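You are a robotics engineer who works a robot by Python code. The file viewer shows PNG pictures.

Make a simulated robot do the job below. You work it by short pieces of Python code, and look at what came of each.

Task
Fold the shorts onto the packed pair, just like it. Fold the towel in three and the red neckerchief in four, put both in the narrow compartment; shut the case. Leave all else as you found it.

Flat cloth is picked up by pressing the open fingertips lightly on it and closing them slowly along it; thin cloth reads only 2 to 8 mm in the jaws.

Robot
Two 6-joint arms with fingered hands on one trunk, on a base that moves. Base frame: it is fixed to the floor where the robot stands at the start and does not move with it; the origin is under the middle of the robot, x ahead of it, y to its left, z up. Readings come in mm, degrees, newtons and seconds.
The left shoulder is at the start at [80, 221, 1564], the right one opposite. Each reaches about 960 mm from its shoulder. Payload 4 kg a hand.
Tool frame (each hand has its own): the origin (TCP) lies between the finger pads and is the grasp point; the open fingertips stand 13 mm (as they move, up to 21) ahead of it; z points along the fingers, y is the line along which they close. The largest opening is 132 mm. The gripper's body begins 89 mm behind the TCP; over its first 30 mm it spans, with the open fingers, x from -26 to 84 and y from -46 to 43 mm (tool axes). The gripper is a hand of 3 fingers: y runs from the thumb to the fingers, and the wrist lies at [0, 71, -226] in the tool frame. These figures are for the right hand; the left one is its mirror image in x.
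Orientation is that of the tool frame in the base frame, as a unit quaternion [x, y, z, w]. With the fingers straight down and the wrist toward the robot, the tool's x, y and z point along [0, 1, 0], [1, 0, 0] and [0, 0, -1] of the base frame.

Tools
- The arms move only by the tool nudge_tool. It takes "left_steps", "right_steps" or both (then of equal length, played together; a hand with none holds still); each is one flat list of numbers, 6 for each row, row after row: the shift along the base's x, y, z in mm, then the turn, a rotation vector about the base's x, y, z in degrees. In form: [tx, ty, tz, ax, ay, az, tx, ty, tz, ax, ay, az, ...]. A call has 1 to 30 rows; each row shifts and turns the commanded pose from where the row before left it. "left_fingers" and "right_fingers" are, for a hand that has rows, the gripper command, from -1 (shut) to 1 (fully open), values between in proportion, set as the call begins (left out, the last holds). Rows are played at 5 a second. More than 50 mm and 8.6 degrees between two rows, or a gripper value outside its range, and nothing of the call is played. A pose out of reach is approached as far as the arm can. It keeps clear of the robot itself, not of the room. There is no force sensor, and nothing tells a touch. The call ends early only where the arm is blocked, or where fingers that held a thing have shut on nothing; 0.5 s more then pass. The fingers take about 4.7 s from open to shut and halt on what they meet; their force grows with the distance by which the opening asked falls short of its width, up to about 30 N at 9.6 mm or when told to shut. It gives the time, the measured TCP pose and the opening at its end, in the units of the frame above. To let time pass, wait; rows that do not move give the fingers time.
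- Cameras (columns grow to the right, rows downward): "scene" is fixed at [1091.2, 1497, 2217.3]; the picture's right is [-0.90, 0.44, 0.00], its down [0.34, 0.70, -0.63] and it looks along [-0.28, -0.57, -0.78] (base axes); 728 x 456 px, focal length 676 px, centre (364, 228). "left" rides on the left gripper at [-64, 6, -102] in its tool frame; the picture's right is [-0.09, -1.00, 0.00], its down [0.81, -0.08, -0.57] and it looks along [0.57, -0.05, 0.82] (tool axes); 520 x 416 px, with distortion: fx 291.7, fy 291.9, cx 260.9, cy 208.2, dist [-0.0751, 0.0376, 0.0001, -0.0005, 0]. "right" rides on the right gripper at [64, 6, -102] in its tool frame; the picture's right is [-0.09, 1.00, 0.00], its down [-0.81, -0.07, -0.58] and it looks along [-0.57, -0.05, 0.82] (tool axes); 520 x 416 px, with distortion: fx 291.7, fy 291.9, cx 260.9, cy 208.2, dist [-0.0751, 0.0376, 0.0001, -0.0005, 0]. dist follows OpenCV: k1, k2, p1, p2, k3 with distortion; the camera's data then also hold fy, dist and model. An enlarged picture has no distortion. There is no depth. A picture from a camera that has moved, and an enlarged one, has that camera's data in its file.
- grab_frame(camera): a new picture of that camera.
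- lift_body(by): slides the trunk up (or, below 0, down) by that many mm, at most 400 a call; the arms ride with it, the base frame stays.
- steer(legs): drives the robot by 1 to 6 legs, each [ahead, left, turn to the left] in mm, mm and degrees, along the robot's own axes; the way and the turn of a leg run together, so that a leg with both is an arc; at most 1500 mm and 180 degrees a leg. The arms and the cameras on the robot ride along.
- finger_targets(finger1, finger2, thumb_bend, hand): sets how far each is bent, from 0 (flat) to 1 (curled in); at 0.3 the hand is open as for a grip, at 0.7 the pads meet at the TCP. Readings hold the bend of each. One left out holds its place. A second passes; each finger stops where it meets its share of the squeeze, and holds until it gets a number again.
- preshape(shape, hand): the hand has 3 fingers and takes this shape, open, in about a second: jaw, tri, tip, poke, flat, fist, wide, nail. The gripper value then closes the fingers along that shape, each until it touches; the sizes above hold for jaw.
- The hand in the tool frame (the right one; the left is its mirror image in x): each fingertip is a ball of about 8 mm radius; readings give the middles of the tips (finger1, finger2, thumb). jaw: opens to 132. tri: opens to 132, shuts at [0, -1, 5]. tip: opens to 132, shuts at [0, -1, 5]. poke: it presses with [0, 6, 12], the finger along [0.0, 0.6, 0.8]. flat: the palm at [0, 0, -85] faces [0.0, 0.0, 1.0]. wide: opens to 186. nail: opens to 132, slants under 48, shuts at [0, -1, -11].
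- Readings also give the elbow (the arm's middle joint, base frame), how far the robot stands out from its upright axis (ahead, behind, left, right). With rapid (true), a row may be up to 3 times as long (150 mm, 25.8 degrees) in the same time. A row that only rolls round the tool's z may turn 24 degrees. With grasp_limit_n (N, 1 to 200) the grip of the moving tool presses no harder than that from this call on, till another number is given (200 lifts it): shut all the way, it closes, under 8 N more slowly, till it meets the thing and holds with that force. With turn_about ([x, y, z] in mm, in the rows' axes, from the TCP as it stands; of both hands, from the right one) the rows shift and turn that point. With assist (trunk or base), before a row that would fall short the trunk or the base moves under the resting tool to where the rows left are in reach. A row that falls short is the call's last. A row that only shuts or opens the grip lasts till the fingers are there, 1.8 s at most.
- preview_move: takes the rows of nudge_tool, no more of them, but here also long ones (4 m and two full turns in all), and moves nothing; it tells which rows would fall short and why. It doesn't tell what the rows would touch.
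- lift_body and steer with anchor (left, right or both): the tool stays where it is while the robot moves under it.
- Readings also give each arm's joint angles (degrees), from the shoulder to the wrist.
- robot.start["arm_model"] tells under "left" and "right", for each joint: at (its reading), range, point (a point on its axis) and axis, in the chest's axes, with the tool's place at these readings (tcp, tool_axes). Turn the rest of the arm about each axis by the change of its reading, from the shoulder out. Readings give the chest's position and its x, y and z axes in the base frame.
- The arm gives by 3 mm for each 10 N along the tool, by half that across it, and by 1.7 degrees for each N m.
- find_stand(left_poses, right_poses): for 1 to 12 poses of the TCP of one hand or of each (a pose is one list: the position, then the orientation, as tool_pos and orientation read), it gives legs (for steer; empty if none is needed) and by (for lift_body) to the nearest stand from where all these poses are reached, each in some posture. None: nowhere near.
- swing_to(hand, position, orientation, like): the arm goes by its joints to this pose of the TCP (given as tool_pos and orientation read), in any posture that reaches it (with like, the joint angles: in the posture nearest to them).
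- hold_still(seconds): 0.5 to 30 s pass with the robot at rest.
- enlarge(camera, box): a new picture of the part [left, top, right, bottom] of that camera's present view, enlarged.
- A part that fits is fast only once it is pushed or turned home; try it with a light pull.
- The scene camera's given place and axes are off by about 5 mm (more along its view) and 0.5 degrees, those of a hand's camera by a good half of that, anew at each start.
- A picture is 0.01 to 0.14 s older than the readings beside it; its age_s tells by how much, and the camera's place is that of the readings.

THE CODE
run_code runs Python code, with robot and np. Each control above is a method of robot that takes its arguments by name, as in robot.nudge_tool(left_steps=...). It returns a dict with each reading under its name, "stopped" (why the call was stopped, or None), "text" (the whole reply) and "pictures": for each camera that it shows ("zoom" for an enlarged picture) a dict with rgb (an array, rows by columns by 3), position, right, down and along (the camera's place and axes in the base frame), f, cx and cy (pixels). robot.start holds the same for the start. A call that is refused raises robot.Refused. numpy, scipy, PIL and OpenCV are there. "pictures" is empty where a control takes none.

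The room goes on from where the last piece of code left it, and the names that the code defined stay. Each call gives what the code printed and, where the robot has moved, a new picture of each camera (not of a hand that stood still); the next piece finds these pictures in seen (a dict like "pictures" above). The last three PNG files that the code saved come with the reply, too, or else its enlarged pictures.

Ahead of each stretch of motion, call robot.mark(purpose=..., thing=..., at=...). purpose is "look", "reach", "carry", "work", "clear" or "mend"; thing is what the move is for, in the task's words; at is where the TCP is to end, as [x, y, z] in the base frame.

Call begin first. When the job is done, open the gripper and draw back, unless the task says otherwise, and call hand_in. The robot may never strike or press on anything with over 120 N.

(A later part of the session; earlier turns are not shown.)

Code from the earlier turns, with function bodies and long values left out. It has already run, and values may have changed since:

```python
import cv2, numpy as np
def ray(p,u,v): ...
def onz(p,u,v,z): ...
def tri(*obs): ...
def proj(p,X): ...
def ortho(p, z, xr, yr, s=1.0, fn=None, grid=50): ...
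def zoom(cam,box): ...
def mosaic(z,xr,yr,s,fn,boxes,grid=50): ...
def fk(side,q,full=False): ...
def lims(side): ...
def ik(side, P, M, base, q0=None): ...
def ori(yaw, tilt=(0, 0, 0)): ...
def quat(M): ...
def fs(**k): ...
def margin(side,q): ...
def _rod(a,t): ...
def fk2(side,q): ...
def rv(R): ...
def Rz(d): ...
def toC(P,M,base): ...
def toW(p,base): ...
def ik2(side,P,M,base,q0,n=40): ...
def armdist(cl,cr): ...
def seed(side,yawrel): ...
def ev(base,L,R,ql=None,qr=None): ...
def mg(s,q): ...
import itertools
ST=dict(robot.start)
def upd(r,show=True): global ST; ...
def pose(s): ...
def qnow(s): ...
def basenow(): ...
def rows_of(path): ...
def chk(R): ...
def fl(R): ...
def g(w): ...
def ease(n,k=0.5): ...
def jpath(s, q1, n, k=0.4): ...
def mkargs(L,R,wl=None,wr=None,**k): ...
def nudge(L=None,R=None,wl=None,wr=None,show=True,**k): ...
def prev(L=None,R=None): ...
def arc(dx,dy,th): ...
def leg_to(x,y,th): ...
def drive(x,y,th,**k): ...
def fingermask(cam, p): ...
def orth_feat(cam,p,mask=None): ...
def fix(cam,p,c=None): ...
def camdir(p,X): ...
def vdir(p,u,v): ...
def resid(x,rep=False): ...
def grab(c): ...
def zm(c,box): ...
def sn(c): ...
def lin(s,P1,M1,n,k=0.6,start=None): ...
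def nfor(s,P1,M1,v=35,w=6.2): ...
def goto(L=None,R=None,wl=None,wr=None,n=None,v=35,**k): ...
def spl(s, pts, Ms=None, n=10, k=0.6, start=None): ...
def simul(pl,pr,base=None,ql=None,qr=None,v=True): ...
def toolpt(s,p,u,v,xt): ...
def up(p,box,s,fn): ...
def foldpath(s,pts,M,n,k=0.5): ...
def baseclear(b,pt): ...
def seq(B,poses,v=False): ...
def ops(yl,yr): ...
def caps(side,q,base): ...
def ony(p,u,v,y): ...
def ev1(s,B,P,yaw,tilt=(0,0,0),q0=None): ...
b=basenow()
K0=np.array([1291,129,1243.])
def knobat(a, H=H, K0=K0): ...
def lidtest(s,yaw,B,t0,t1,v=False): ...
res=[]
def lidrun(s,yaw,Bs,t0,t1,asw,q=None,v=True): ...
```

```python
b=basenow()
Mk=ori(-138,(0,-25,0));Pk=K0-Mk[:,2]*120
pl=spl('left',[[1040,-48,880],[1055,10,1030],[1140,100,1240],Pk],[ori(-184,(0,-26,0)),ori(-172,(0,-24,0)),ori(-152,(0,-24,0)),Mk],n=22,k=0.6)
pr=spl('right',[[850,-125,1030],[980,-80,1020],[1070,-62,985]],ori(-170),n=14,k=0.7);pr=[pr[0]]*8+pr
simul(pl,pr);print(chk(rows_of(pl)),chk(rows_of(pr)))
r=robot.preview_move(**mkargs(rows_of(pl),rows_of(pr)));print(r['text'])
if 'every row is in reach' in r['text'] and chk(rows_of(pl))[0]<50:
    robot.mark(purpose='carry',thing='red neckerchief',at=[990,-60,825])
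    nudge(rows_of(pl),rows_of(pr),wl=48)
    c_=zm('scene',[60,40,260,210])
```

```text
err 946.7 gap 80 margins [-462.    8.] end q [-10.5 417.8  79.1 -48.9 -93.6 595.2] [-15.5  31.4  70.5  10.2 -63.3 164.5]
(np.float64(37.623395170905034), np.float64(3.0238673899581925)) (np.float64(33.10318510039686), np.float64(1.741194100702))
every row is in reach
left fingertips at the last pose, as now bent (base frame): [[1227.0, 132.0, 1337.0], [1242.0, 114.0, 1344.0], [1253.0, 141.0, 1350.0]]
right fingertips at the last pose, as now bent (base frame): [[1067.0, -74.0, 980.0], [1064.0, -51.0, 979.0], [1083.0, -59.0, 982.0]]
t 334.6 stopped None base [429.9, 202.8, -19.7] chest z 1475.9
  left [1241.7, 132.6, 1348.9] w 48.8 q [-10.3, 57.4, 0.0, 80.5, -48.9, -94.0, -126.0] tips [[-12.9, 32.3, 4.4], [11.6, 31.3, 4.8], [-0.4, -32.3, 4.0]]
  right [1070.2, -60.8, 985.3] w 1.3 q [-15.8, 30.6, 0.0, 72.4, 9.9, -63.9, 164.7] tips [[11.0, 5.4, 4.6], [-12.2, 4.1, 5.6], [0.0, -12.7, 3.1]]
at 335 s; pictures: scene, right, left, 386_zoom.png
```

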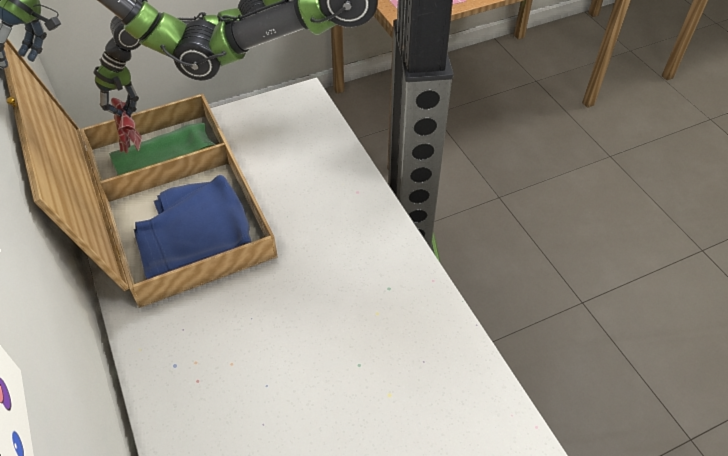

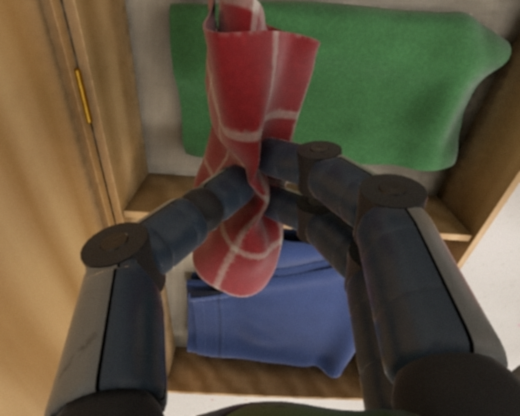

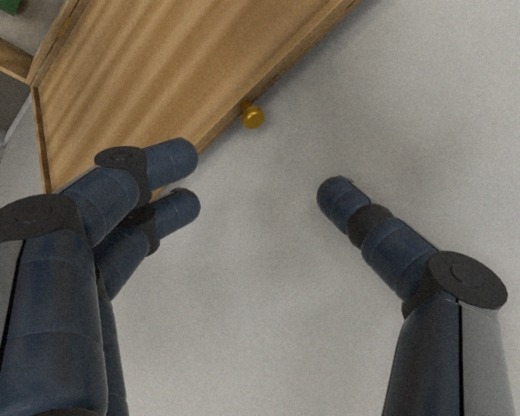

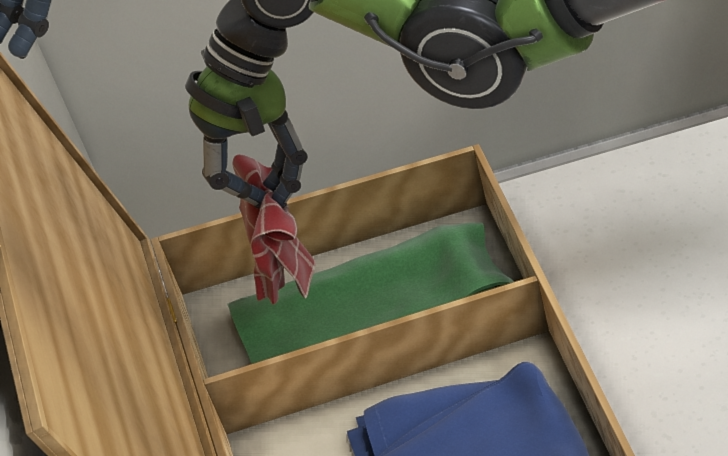

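```python
import inspect
print({k:(v if k not in('pictures','text') else None) for k,v in ST.items()})
p=grab('scene'); 
from PIL import Image
Image.fromarray(p['rgb']).save('s0.png')
p=grab('right'); Image.fromarray(p['rgb']).save('r0.png')
p=grab('left'); Image.fromarray(p['rgb']).save('l0.png')
```

```text
{'stopped': None, 'text': None, 'time_s': 334.6, 'left_tool_pos': [1241.7, 132.6, 1348.9], 'left_orientation': [0.892, -0.398, 0.194, -0.09], 'left_gripper_width': 48.8, 'left_shape': 'jaw', 'left_bend': [0.55, 0.55, 0.55], 'left_fingertips': [[-12.9, 32.3, 4.4], [11.6, 31.3, 4.8], [-0.4, -32.3, 4.0]], 'left_joint angles': [-10.3, 57.4, 0.0, 80.5, -48.9, -94.0, -126.0], 'left_elbow': [871.0, 215.0, 1306.0], 'right_tool_pos': [1070.2, -60.8, 985.3], 'right_orientation': [0.767, -0.641, 0.002, -0.001], 'right_gripper_width': 1.3, 'right_shape': 'jaw', 'right_bend': [0.71, 0.71, 0.67], 'right_fingertips': [[11.0, 5.4, 4.6], [-12.2, 4.1, 5.6], [0.0, -12.7, 3.1]], 'right_joint angles': [-15.8, 30.6, 0.0, 72.4, 9.9, -63.9, 164.7], 'right_elbow': [655.0, -49.0, 1172.9], 'trunk travel left (down, up)': [-728.0, 112.0], 'robot x, y, heading': [429.9, 202.8, -19.7], 'stands out': [820.0, 290.0, 300.0, 310.0], 'chest position': [435.5, 199.7, 1475.9], 'chest axes': [[0.9416, -0.3366, -0.0036], [0.3366, 0.9417, -0.0001], [0.0034, -0.0012, 1.0]], 'pictures': None, 'arm_model': {'left': {'at': [5.78, 20.25, 0.0, 55.61, -4.12, -115.48, -6.26], 'range': [[-107.0, 107.0], [-66.0, 124.0], [0.0, 0.0], [2.0, 147.0], [-164.0, 164.0], [-115.0, 115.0], [-172.0, 172.0]], 'point': [[75.1, 220.3, 104.0], [75.4, 220.3, 0.4], [114.5, 224.3, -105.0], [241.0, 237.1, -337.7], [337.5, 246.9, -401.0], [562.1, 269.6, -457.1], [517.4, 269.7, -511.0]], 'axis': [[-0.0029, -0.0003, 1.0], [0.1007, -0.9949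, 0.0], [0.0, 0.0, 0.0], [0.1007, -0.9949, 0.0], [-0.9655, -0.0977, 0.2413], [0.0832, -0.9941, -0.0697], [0.638, -0.0006, 0.77]], 'slides': [False, False, False, False, False, False, False], 'tcp': [492.8, 269.7, -683.2], 'tool_axes': [[0.0008, 1.0, 0.0002], [1.0, -0.0008, 0.0062], [0.0062, 0.0002, -1.0]]}, 'right': {'at': [-7.31, 29.06, 0.0, 46.95, 5.16, -115.57, 7.82], 'range': [[-107.0, 107.0], [-66.0, 124.0], [0.0, 0.0], [2.0, 147.0], [-164.0, 164.0], [-115.0, 115.0], [-172.0, 172.0]], 'point': [[75.1, -221.4, 103.9], [75.4, -221.3, 0.3], [129.9, -214.3, -97.9], [289.9, -193.8, -308.4], [386.3, -181.5, -371.4], [610.3, -152.8, -426.9], [565.6, -152.8, -480.8]], 'axis': [[0.0029, 0.0003, -1.0], [0.1272, -0.9919, 0.0001], [0.0, 0.0, 0.0], [0.1272, -0.9919, 0.0001], [0.9632, 0.1235, -0.2388], [0.1054, -0.9906, -0.0873], [-0.6388, -0.0002, -0.7693]], 'slides': [False, False, False, False, False, False, False], 'tcp': [540.8, -152.7, -652.9], 'tool_axes': [[-0.0007, 1.0, 0.0003], [1.0, 0.0007, 0.0052], [0.0052, 0.0003, -1.0]]}}, "left joints allow a turn about the tool's z of": [50.0, -40.0], "right joints allow a turn about the tool's z of": [0.0, -100.0], 'cut short': 'leg 1', 'right hand out of reach, approached as far as the arm can': "row 6 (row 6: the arm would meet the robot's body; short by 6.0 mm and 0.0 degrees)"}
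at 335 s; pictures: s0.png, r0.png, l0.png
```

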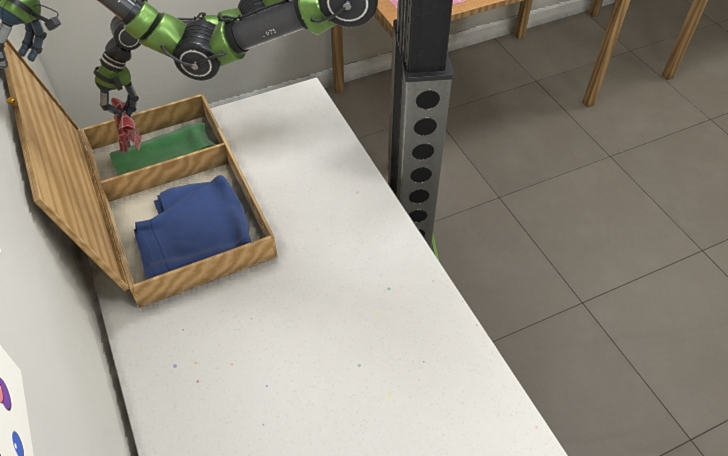

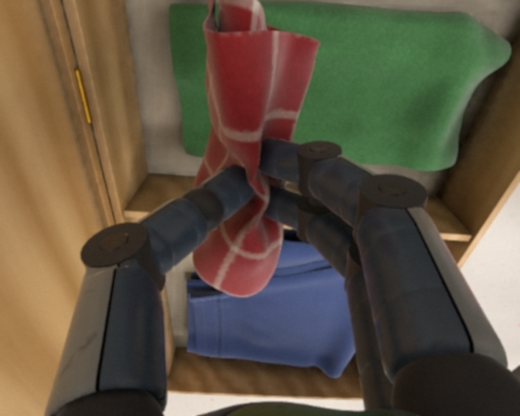

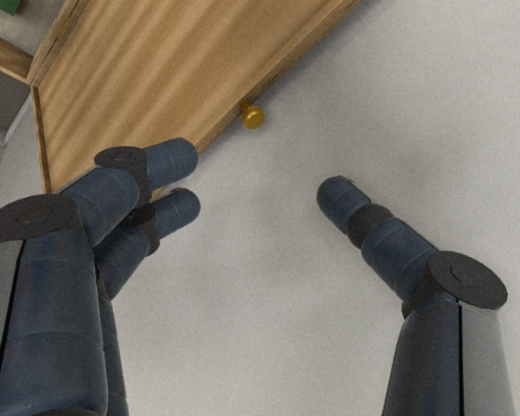

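```python
pz=zm('scene',[85,80,185,170]); Image.fromarray(pz['rgb']).save('z0.png')
pr=zm('right',[140,0,380,300]); Image.fromarray(pr['rgb']).save('z1.png')
```

```text
at 335 s; pictures: z0.png, z1.png
```

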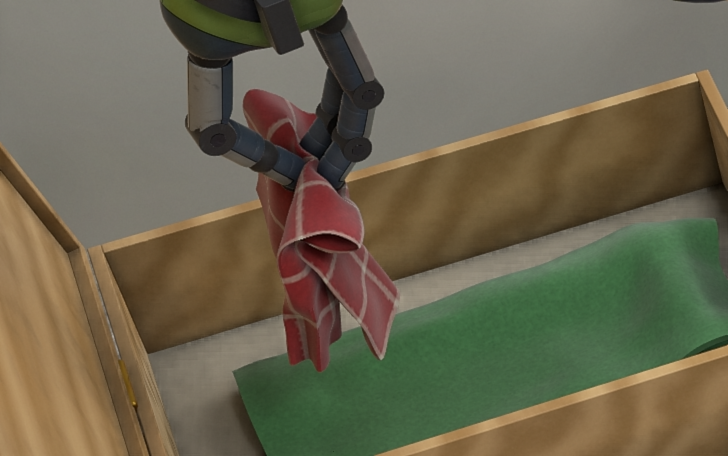

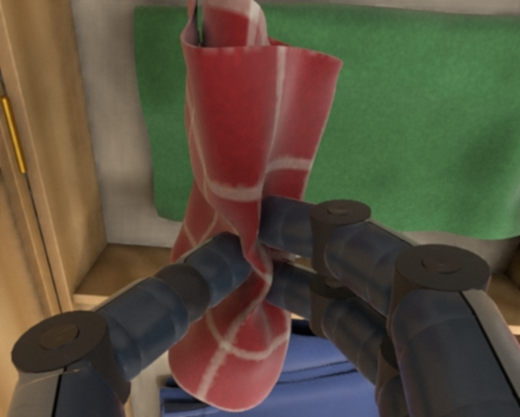

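```python
Mr=ori(-170)
p1=spl('right',[(1105,-60,962),(1120,-60,934)],Mr,n=5,k=0.7)
p2=spl('right',[(1100,-60,918),(1070,-60,909),(1045,-60,900)],Mr,n=7,k=0.5,start=p1[-1])
path=p1+p2[1:]
simul(None,path); R=rows_of(path); print(chk(R))
robot.mark(purpose='carry',thing='red neckerchief',at=[965,-60,826])
nudge(R=R)
pz=zm('scene',[85,90,195,190]); Image.fromarray(pz['rgb']).save('z0.png')
```

```text
err 0.1 gap 183 margins [1.e+09 8.e+00] end q [ -10.3   57.4   80.5  -48.9  -94.  -126. ] [-15.6  26.7  63.9  11.5 -52.2 162. ]
(np.float64(19.123292046654342), np.float64(0.09156068029009241))
t 338.1 stopped None base [429.9, 202.8, -19.7] chest z 1475.9
  left [1242.4, 132.6, 1349.0] w 48.8 q [-10.3, 57.5, 0.0, 80.4, -48.9, -94.0, -126.0] tips [[-12.9, 32.3, 4.4], [11.6, 31.3, 4.8], [-0.4, -32.3, 4.0]]
  right [1045.0, -60.6, 899.6] w 1.2 q [-15.7, 26.1, 0.0, 65.6, 11.0, -52.9, 162.5] tips [[11.0, 5.4, 4.6], [-12.2, 4.1, 5.6], [0.0, -12.7, 3.1]]
at 338 s; pictures: scene, right, z0.png
```

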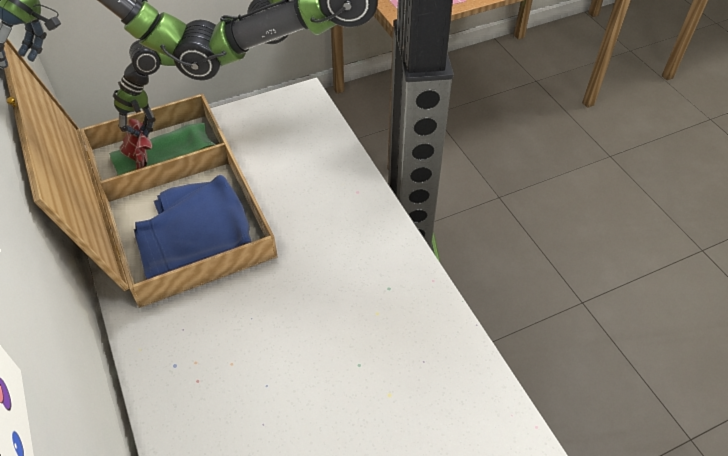

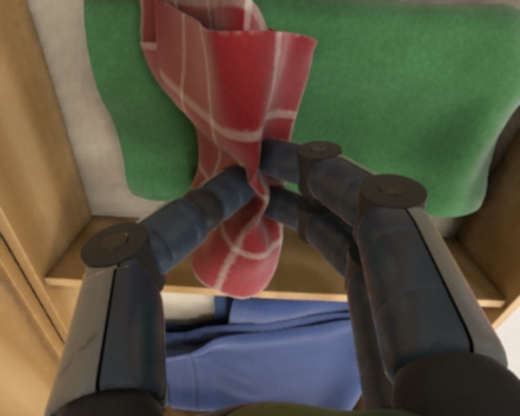

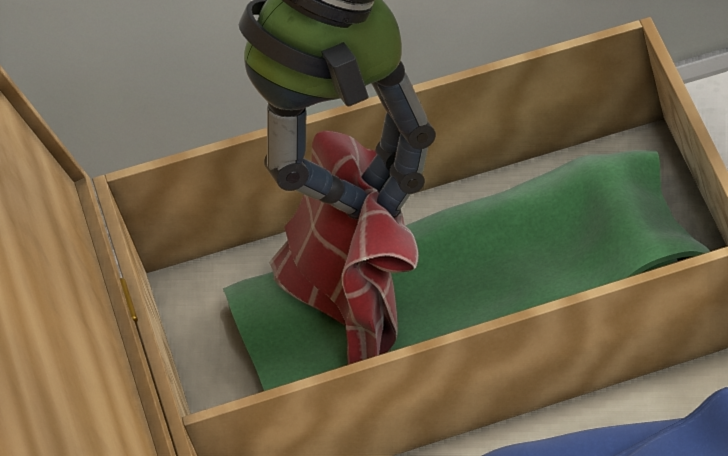

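```python
path=spl('right',[(1015,-61,886),(985,-62,862)],Mr,n=6,k=0.5)
simul(None,path); R=rows_of(path); print(chk(R))
nudge(R=R)
pz=zm('scene',[95,100,195,190]); Image.fromarray(pz['rgb']).save('z0.png')
```

```text
err 0.1 gap 215 margins [1.e+09 1.e+01] end q [ -10.3   57.5   80.4  -48.9  -94.  -126. ] [-14.8  16.6  72.8  12.2 -51.2 160.8]
(np.float64(14.47177516525509), np.float64(0.038350504481438875))
t 339.9 stopped None base [429.9, 202.8, -19.7] chest z 1475.9
  left [1242.4, 132.5, 1349.0] w 48.8 q [-10.2, 57.5, 0.0, 80.3, -48.8, -93.9, -125.9] tips [[-12.9, 32.3, 4.4], [11.6, 31.3, 4.8], [-0.4, -32.3, 4.0]]
  right [984.9, -61.9, 861.9] w 1.2 q [-15.0, 16.1, 0.0, 74.2, 11.8, -51.7, 161.3] tips [[11.0, 5.4, 4.6], [-12.2, 4.1, 5.6], [0.0, -12.7, 3.1]]
at 340 s; pictures: scene, right, z0.png
```

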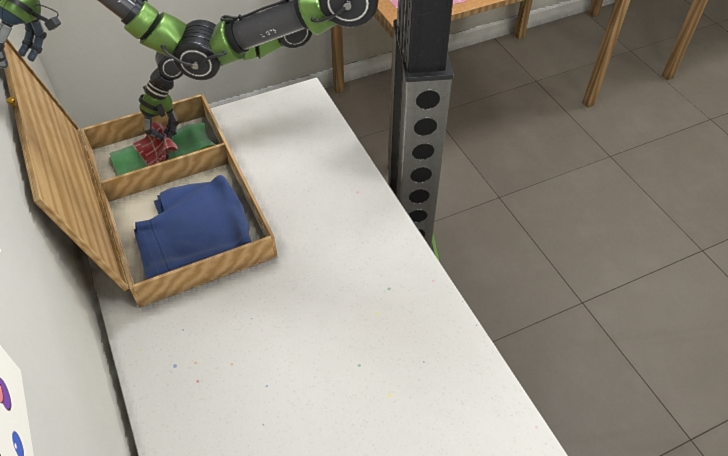

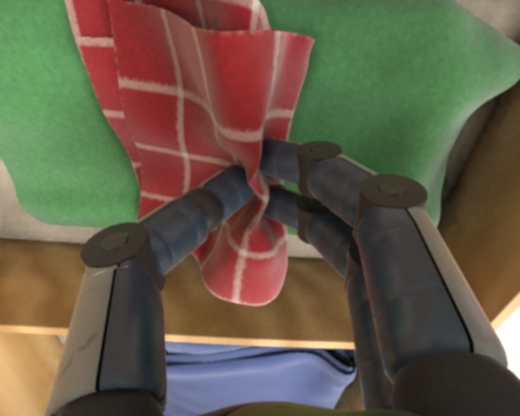

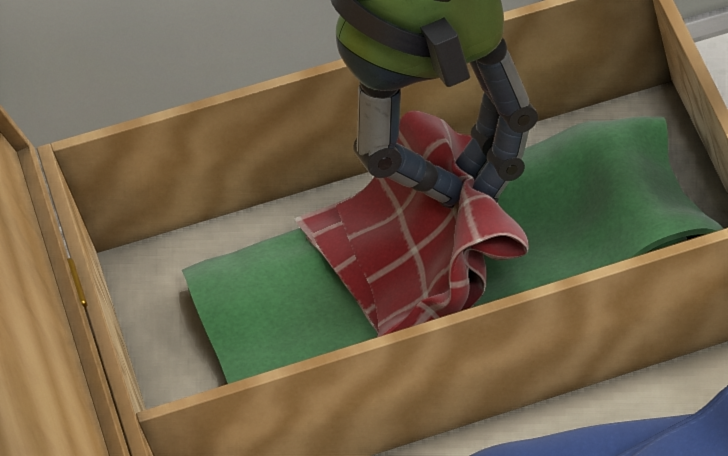

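```python
for uv in [(300,218),(380,335),(337,205),(184,270),(665,118),(715,232)]:
    print(uv, onz(pz,*uv,802).round())
pr=grab('right')
ortho(pr,802,(830,1200),(-200,80),2.0,'o1.png');
pz2=zm('scene',[130,120,180,170]); Image.fromarray(pz2['rgb']).save('z1.png')
```

```text
(300, 218) [1078. -135.  802.]
(380, 335) [1060.  -19.  802.]
(337, 205) [1056. -136.  802.]
(184, 270) [1150. -120.  802.]
(665, 118) [ 857. -126.  802.]
(715, 232) [860. -18. 802.]
at 340 s; pictures: o1.png, z1.png
```

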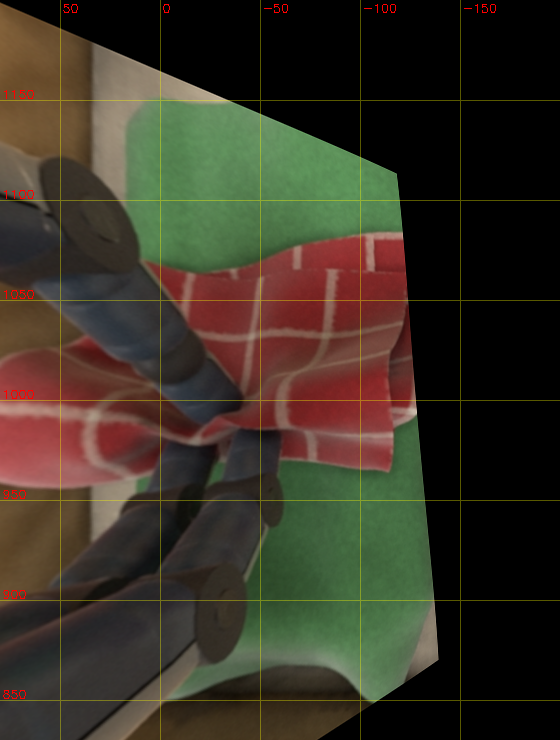

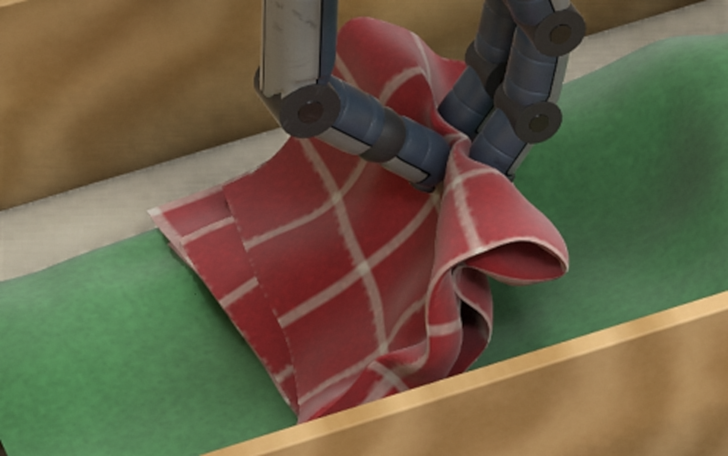

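```python
path=spl('right',[(965,-62,842),(948,-62,825)],ori(-171),n=6,k=0.7)
simul(None,path); R=rows_of(path); print(chk(R))
nudge(R=R)
pz=zm('scene',[130,120,190,175]); Image.fromarray(pz['rgb']).save('z0.png')
```

```text
err 0.1 gap 242 margins [1.0e+09 1.1e+01] end q [ -10.2   57.5   80.3  -48.8  -93.9 -125.9] [-14.6  11.2  74.   12.4 -46.9 160.5]
(np.float64(11.40330421080335), np.float64(0.20077146423137432))
t 342.3 stopped None base [429.9, 202.8, -19.7] chest z 1475.9
  left [1242.3, 132.5, 1349.0] w 48.8 q [-10.2, 57.5, 0.0, 80.3, -48.8, -93.9, -125.9] tips [[-12.9, 32.3, 4.4], [11.6, 31.3, 4.8], [-0.4, -32.3, 4.0]]
  right [947.4, -62.0, 824.7] w 1.2 q [-14.7, 10.7, 0.0, 75.2, 12.0, -47.4, 161.1] tips [[11.0, 5.4, 4.6], [-12.2, 4.1, 5.6], [0.0, -12.7, 3.1]]
at 342 s; pictures: scene, right, z0.png
```

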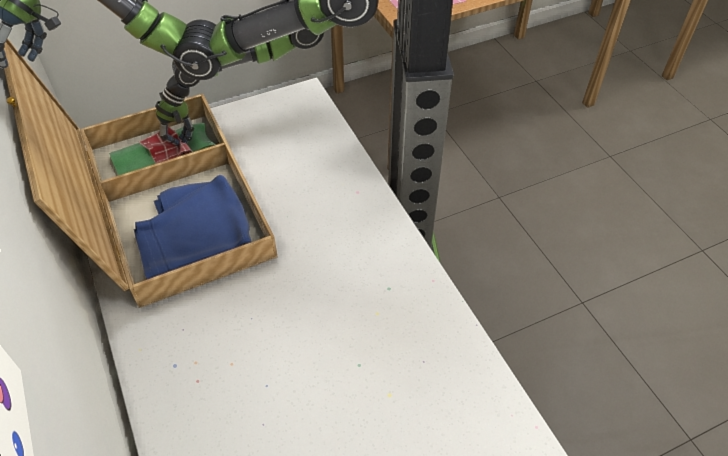

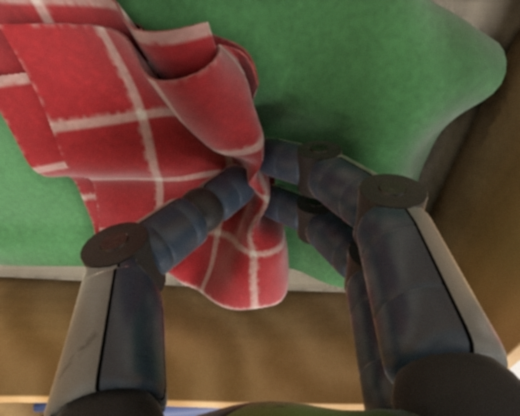

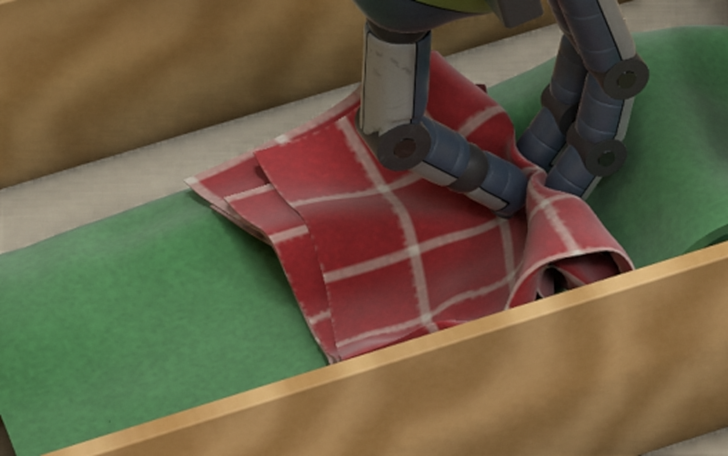

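```python
pr=zm('right',[90,0,330,192]); Image.fromarray(pr['rgb']).save('z1.png')
pr2=zm('right',[160,160,360,320]); Image.fromarray(pr2['rgb']).save('z2.png')
pz2=zm('scene',[160,130,195,160]); Image.fromarray(pz2['rgb']).save('z3.png')
```

```text
at 342 s; pictures: z1.png, z2.png, z3.png
```

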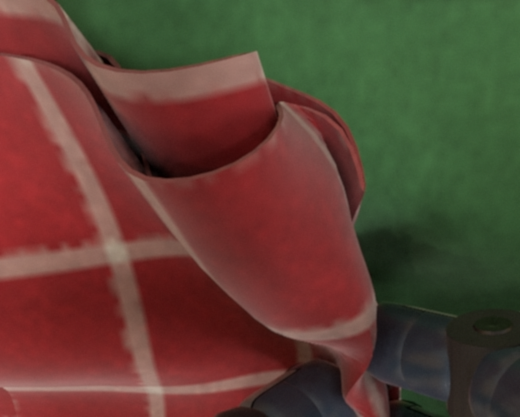

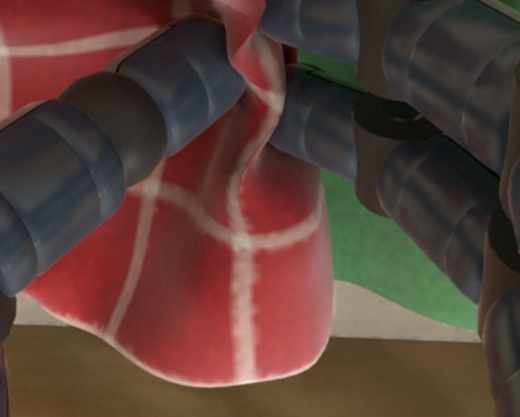

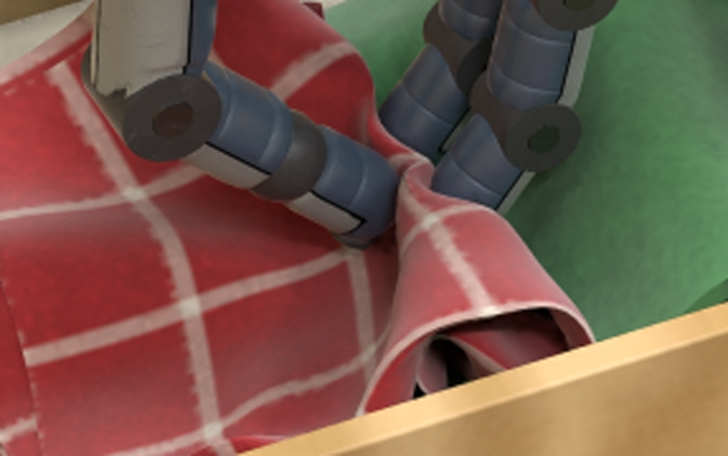

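```python
robot.mark(purpose='clear',thing='red neckerchief',at=[950,-62,900])
R=np.array([[0,0,-2,0,0,0],[0,0,-1,0,0,0]]+[[0,0,0,0,0,0]]*5+[[0,0,3,0,0,0],[0,0,8,0,0,0],[1,0,14,0,0,0],[1,0,18,0,0,0],[0,0,18,0,0,0],[0,0,10,0,0,0]],float)
nudge(R=R,wr=48)
pz=zm('scene',[125,115,195,175]); Image.fromarray(pz['rgb']).save('z0.png')
```

```text
t 345.4 stopped None base [429.9, 202.8, -19.7] chest z 1475.9
  left [1242.3, 132.5, 1349.0] w 48.8 q [-10.2, 57.5, 0.0, 80.2, -48.8, -93.9, -125.9] tips [[-12.9, 32.3, 4.4], [11.6, 31.3, 4.8], [-0.4, -32.3, 4.0]]
  right [949.6, -62.7, 892.4] w 48.4 q [-14.7, 10.2, 0.0, 87.2, 10.3, -58.7, 163.8] tips [[11.8, 32.7, 4.6], [-12.4, 31.4, 4.5], [-0.3, -33.5, 3.7]]
at 345 s; pictures: scene, right, z0.png
```

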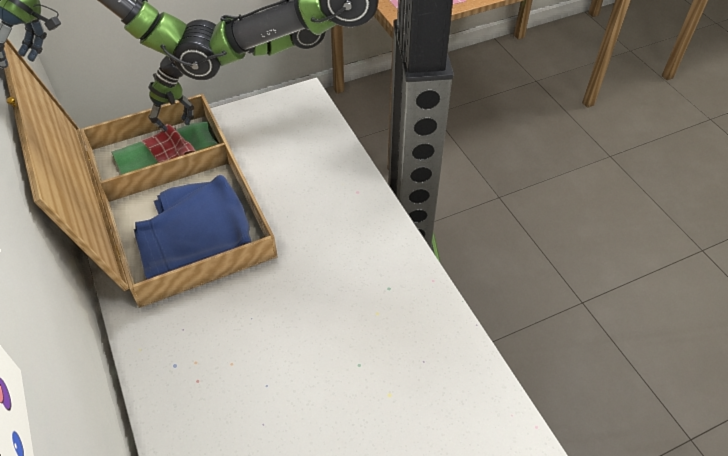

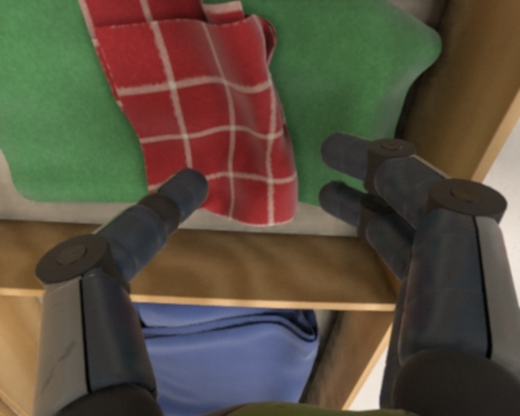

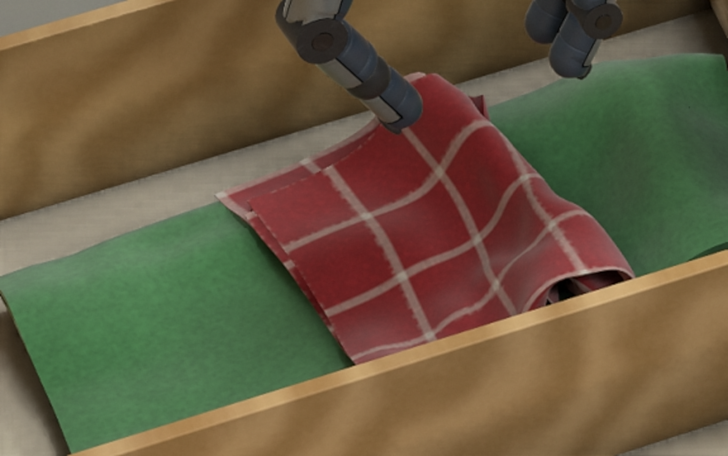

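```python
pr=zm('right',[70,0,340,240]); Image.fromarray(pr['rgb']).save('z1.png')
pz2=zm('scene',[140,120,200,170]); Image.fromarray(pz2['rgb']).save('z2.png')
print(pr['rgb'].shape,pz2['rgb'].shape)
ortho(pz2,805,(880,1120),(-180,60),2.5,'o1.png');
```

```text
(417, 520, 3) (456, 728, 3)
at 345 s; pictures: z1.png, z2.png, o1.png
```

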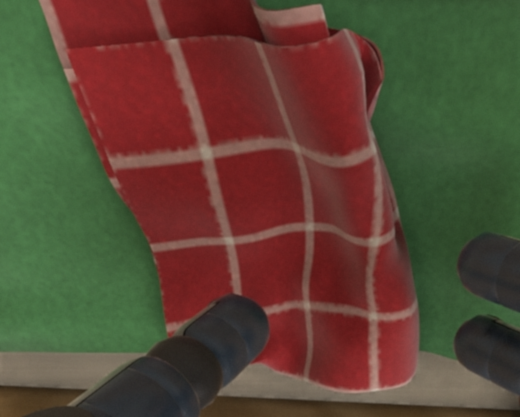

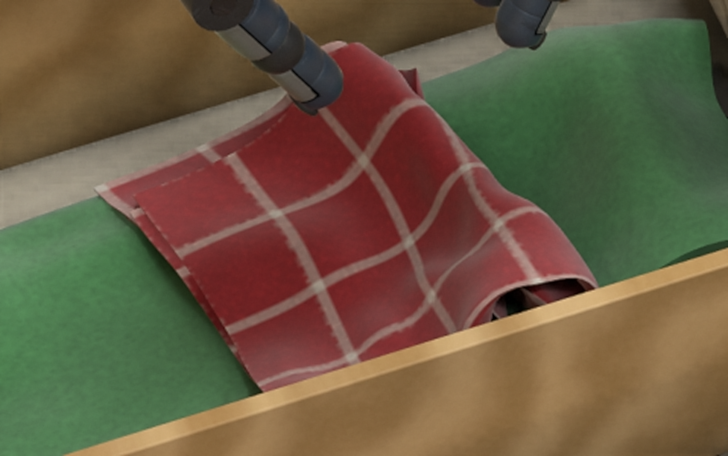

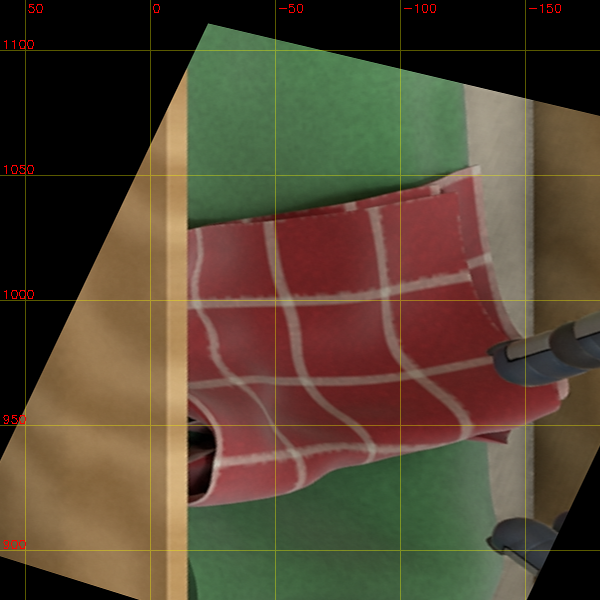

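```python
for a,b in [((275,213),(207,152)),((364,160),(298,147)),((428,102),(373,152)),((320,287),(229,241)),((408,241),(309,228)),((470,166),(375,241)),((431,294),(306,307)),((499,222),(374,317)),((536,280),(376,388)),((458,331),(305,377)),((135,195),(68,48)),((232,155),(172,40)),((180,254),(111,163)),((228,330),(152,247)),((262,384),(169,330)),((416,69),(322,5)),((350,42),(346,31))]:
    X,e=tri((pz2,*a),(pr,*b)); print(a,b,X.round(),e)
```

```text
(275, 213) (207, 152) [1005.  -84.  814.] [0.5, 0.5]
(364, 160) (298, 147) [972. -89. 820.] [0.6, 0.6]
(428, 102) (373, 152) [947. -92. 834.] [0.8, 0.8]
(320, 287) (229, 241) [1000.  -50.  809.] [0.9, 0.9]
(408, 241) (309, 228) [969. -57. 810.] [0.7, 0.7]
(470, 166) (375, 241) [943. -61. 829.] [1.3, 1.3]
(431, 294) (306, 307) [969. -25. 815.] [0.8, 0.8]
(499, 222) (374, 317) [942. -31. 830.] [0.7, 0.7]
(536, 280) (376, 388) [938.   3. 833.] [0.3, 0.3]
(458, 331) (305, 377) [968.   5. 824.] [1.8, 1.8]
(135, 195) (68, 48) [1044. -112.  815.] [0.9, 0.9]
(232, 155) (172, 40) [1011. -116.  815.] [1.2, 1.2]
(180, 254) (111, 163) [1038.  -78.  815.] [1.1, 1.1]
(228, 330) (152, 247) [1032.  -45.  808.] [0.7, 0.7]
(262, 384) (169, 330) [1029.   -9.  814.] [0.7, 0.7]
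(416, 69) (322, 5) [ 955. -127.  820.] [10.8, 10.8]
(350, 42) (346, 31) [ 960. -123.  840.] [2.1, 2.1]
at 345 s; pictures: none, as the robot has not moved
```

```python
import os,glob,time
print(os.getcwd())
fs=sorted(glob.glob('*.png'),key=os.path.getmtime); print([(f,round(time.time()-os.path.getmtime(f))) for f in fs])
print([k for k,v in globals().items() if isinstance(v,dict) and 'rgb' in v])
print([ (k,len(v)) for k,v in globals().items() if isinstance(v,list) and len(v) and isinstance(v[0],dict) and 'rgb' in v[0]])
pz3=zm('scene',[172,142,196,162]); Image.fromarray(pz3['rgb']).save('z3.png')
pr3=zm('right',[230,0,330,100]); Image.fromarray(pr3['rgb']).save('z4.png')
```

```text
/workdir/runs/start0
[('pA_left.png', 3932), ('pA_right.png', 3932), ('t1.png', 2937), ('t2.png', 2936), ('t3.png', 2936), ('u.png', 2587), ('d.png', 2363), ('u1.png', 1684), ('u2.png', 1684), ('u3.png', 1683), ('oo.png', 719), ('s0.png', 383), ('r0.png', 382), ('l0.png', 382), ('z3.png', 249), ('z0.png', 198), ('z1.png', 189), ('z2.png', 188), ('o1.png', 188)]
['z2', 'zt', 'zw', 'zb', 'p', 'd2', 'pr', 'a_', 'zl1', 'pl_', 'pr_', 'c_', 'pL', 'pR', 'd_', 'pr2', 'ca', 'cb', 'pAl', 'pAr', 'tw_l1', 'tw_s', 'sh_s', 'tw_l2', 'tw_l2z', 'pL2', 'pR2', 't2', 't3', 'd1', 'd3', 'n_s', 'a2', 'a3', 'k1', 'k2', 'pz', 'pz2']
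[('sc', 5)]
at 345 s; pictures: z3.png, z4.png
```

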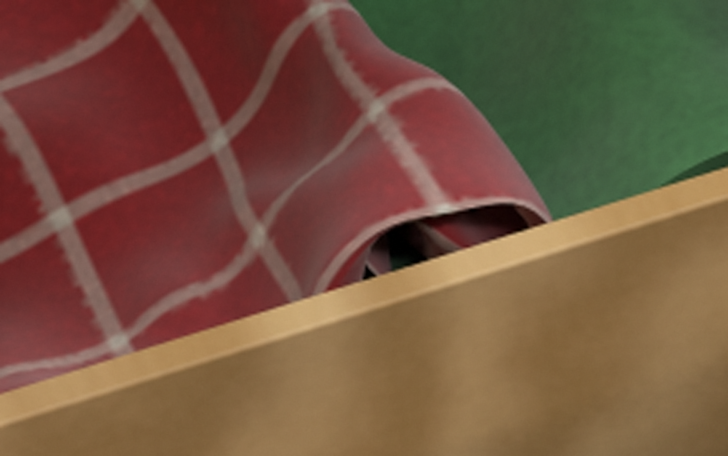

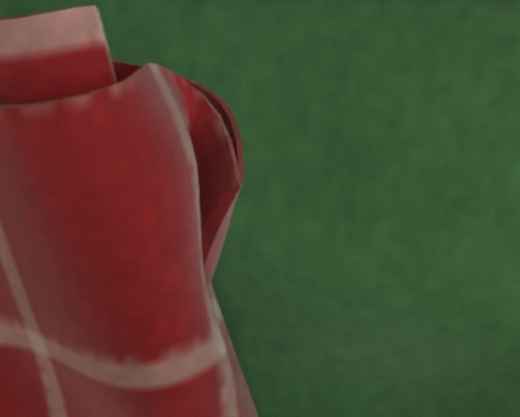

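```python
names=['n_s','a2','a3','k1','k2','d1','d3','t2','t3']
ims=[]
for n_ in names:
    im=cv2.resize(np.ascontiguousarray(globals()[n_]['rgb']),(480,330)); cv2.putText(im,n_,(5,20),0,0.7,(255,255,0),2); ims.append(im)
Image.fromarray(np.vstack([np.hstack(ims[i:i+3]) for i in (0,3,6)])).save('u.png')
```

```text
at 345 s; pictures: u.png
```

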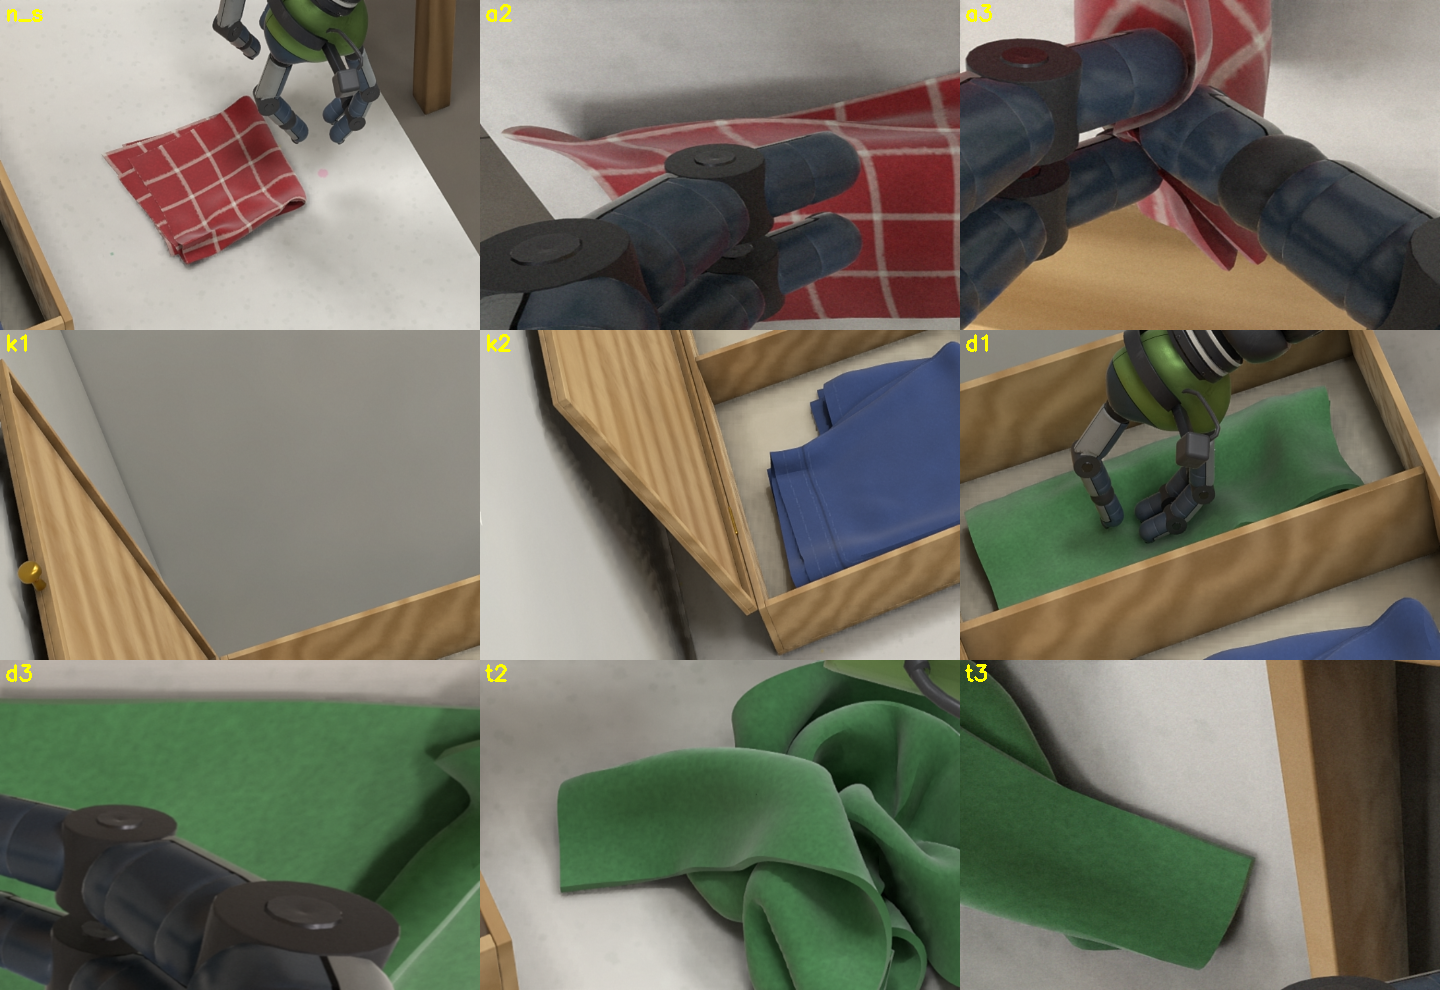

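View /workdir/runs/start0/oo.png

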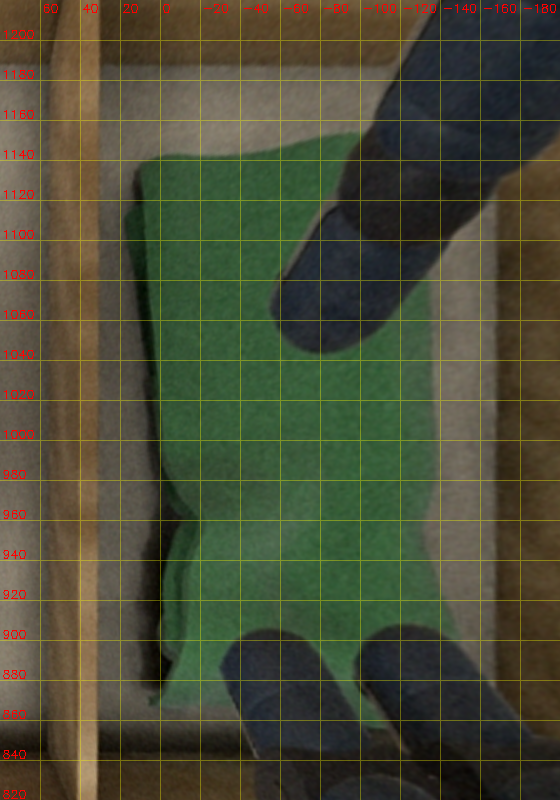

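```python
vA=zm('right',[130,0,450,256])
ax=np.array([0.156,-0.988,0]); 
Mt=ori(-171,tuple(20*ax))
def tcp_nb(nb,M,w): return np.array(nb,float)-M@np.array([0,8+w/2,4.7])
W_=80
for nb in [(922,-62,862),(962,-56,812),(930,-61,812)]:
    P=tcp_nb(nb,Mt,W_); print(P.round(), 'thumb',(P+Mt@np.array([0,-9-W_/2,4])).round())
    simul(None,lin('right',P,Mt,6))
path=lin('right',tcp_nb((922,-62,862),Mt,W_),Mt,6)
R=rows_of(path); print(chk(R))
robot.mark(purpose='mend',thing='red neckerchief',at=[float(v) for v in tcp_nb((930,-61,812),Mt,W_).round()])
nudge(R=R,wr=W_)
vB=zm('right',[130,40,450,296])
Image.fromarray(vA['rgb']).save('z1.png');Image.fromarray(vB['rgb']).save('z2.png')
```

```text
[965. -55. 883.] thumb [1012.  -48.  896.]
err 0.0 gap 232 margins [1.e+09 8.e+00] end q [ -10.2   57.5   80.2  -48.8  -93.9 -125.9] [-13.2   2.   88.8  24.3 -34.3 151.7]
[1005.  -49.  833.] thumb [1052.  -42.  846.]
err 0.1 gap 232 margins [1.e+09 8.e+00] end q [ -10.2   57.5   80.2  -48.8  -93.9 -125.9] [-14.6   9.8  70.7  30.6 -24.5 144.6]
[973. -54. 833.] thumb [1020.  -47.  846.]
err 0.1 gap 232 margins [1.e+09 8.e+00] end q [ -10.2   57.5   80.2  -48.8  -93.9 -125.9] [-13.5   4.6  77.2  31.  -26.2 144. ]
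(np.float64(4.135453025990646), np.float64(4.257374136828652))
t 347.1 stopped None base [429.9, 202.8, -19.7] chest z 1475.9
  left [1242.3, 132.4, 1349.0] w 48.8 q [-10.2, 57.5, 0.0, 80.1, -48.8, -93.9, -125.9] tips [[-12.9, 32.3, 4.4], [11.6, 31.3, 4.8], [-0.4, -32.3, 4.0]]
  right [965.0, -55.4, 883.3] w 79.8 q [-13.3, 1.5, 0.0, 89.8, 24.1, -34.4, 151.9] tips [[10.5, 47.7, 5.3], [-11.9, 48.0, 5.1], [-0.2, -48.3, 4.8]]
at 347 s; pictures: scene, right, z1.png, z2.png
```

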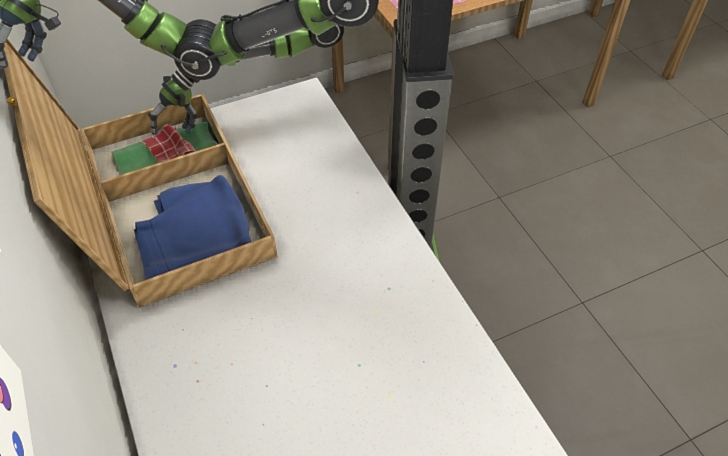

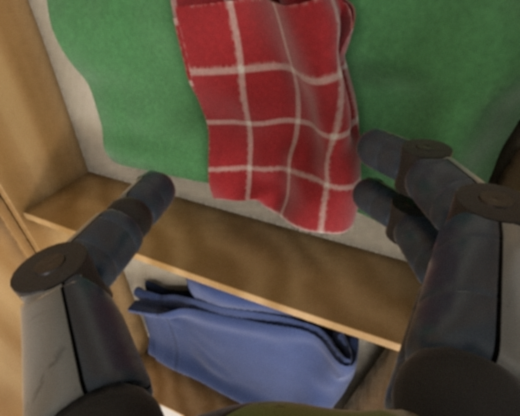

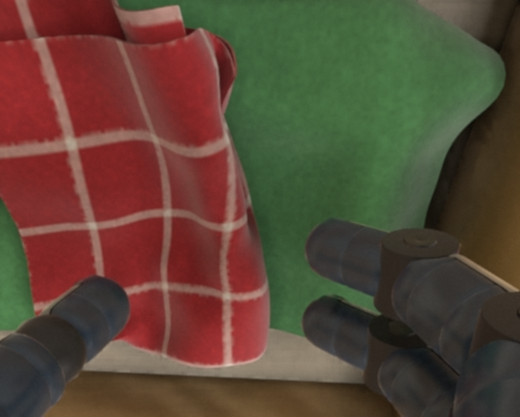

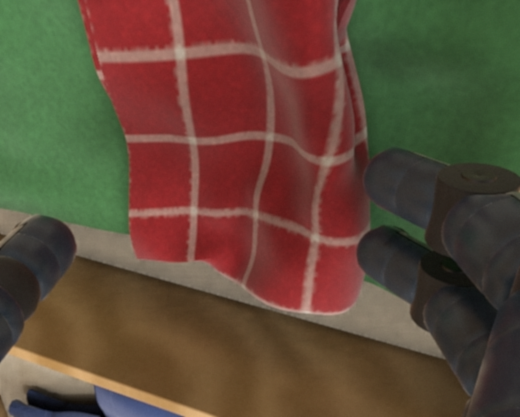

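```python
vC=zm('right',[290,0,420,170]); Image.fromarray(vC['rgb']).save('z1.png')
vD=zm('right',[300,0,520,176])
def sweep(pa,pb,xr,yr,zs,s=2.0,win=21):
    sc=[]
    for z in zs:
        A=ortho(pa,z,xr,yr,s,None,0).astype(np.float32).sum(-1);B=ortho(pb,z,xr,yr,s,None,0).astype(np.float32).sum(-1)
        m=((A>0)&(B>0)).astype(np.float32)
        hp=lambda I:cv2.GaussianBlur(I,(0,0),1.0)-cv2.GaussianBlur(I,(0,0),4)
        A,B=np.clip(hp(A),-8,8),np.clip(hp(B),-8,8)
        f=lambda I:cv2.blur(I,(win,win))
        c=f(A*B)/np.sqrt(f(A*A)*f(B*B)+1e-3); c[cv2.erode(m,np.ones((win,win)))<1]=-1
        sc.append(c)
    sc=np.array(sc);return np.array(zs)[sc.argmax(0)],sc.max(0)
xr,yr=(850,1000),(-130,20)
Z,C=sweep(vA,vD,xr,yr,np.arange(788,845,1.0),2.0,25)
Z2,C2=sweep(vA,vB,xr,yr,np.arange(788,845,1.0),2.0,25)
Z=np.where(C2>C,Z2,Z);C=np.maximum(C,C2)
print('   ',*['%7d'%y for y in range(10,-130,-15)])
for x in range(990,855,-10):
    print(x,*['%4d/%1d '%(Z[int((xr[1]-x)*2),int((yr[1]-y)*2)],max(0,int(10*C[int((xr[1]-x)*2),int((yr[1]-y)*2)]))) for y in range(10,-130,-15)])
print(vA['position'],vB['position'])
```

```text
10      -5     -20     -35     -50     -65     -80     -95    -110    -125
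990  816/7   831/5   799/6   813/9   809/9   821/9   817/9   825/7   788/0   788/0 
980  818/8   819/8   810/9   815/9   812/9   815/9   820/9   830/8   788/0   788/0 
970  823/6   822/9   819/9   819/9   814/9   817/9   822/8   830/8   790/1   788/0 
960  823/5   825/8   823/9   825/9   821/9   824/8   828/8   840/9   833/7   788/0 
950  816/6   838/9   837/9   834/9   834/9   833/8   836/9   838/6   835/7   788/0 
940  823/3   837/9   838/9   835/9   836/9   830/7   801/4   815/5   822/6   788/0 
930  823/8   834/8   811/4   815/6   825/3   809/6   814/7   818/5   821/8   788/0 
920  823/7   816/8   826/3   841/3   844/2   808/3   816/8   823/6   823/7   788/0 
910  823/5   816/7   844/3   790/2   801/2   810/3   821/7   828/7   827/8   788/0 
900  823/6   840/5   844/3   788/6   823/2   795/0   827/8   832/9   830/8   788/0 
890  824/2   794/3   816/5   842/5   829/1   788/0   831/9   832/8   823/4   788/0 
880  841/2   844/1   792/1   807/1   808/1   817/2   835/8   814/3   788/0   788/0 
870  834/0   827/1   788/0   788/0   803/1   814/7   812/7   788/0   788/0   788/0 
860  804/0   788/0   788/0   788/0   800/0   806/8   788/0   788/0   788/0   788/0 
[ 956.9 -125.8  997. ] [ 936.8 -124.1  980.3]
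at 347 s; pictures: z1.png
```

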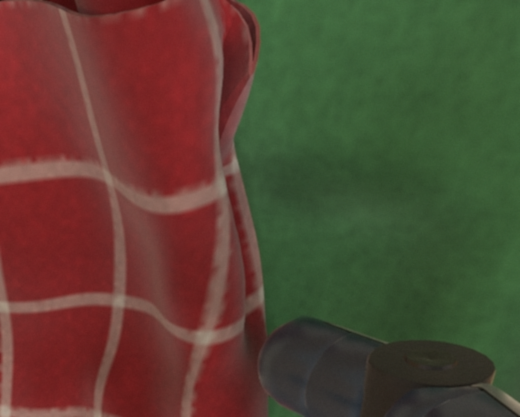

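```python
pz=zm('scene',[165,112,230,162]); Image.fromarray(pz['rgb']).save('z0.png')
vE=zm('right',[340,0,520,220]); Image.fromarray(vE['rgb']).save('z1.png')
print(np.round(onz(vA,500,70,815)),np.round(onz(vA,430,200,815)))
```

```text
[ 855. -118.  815.] [863. -72. 815.]
at 347 s; pictures: z0.png, z1.png
```

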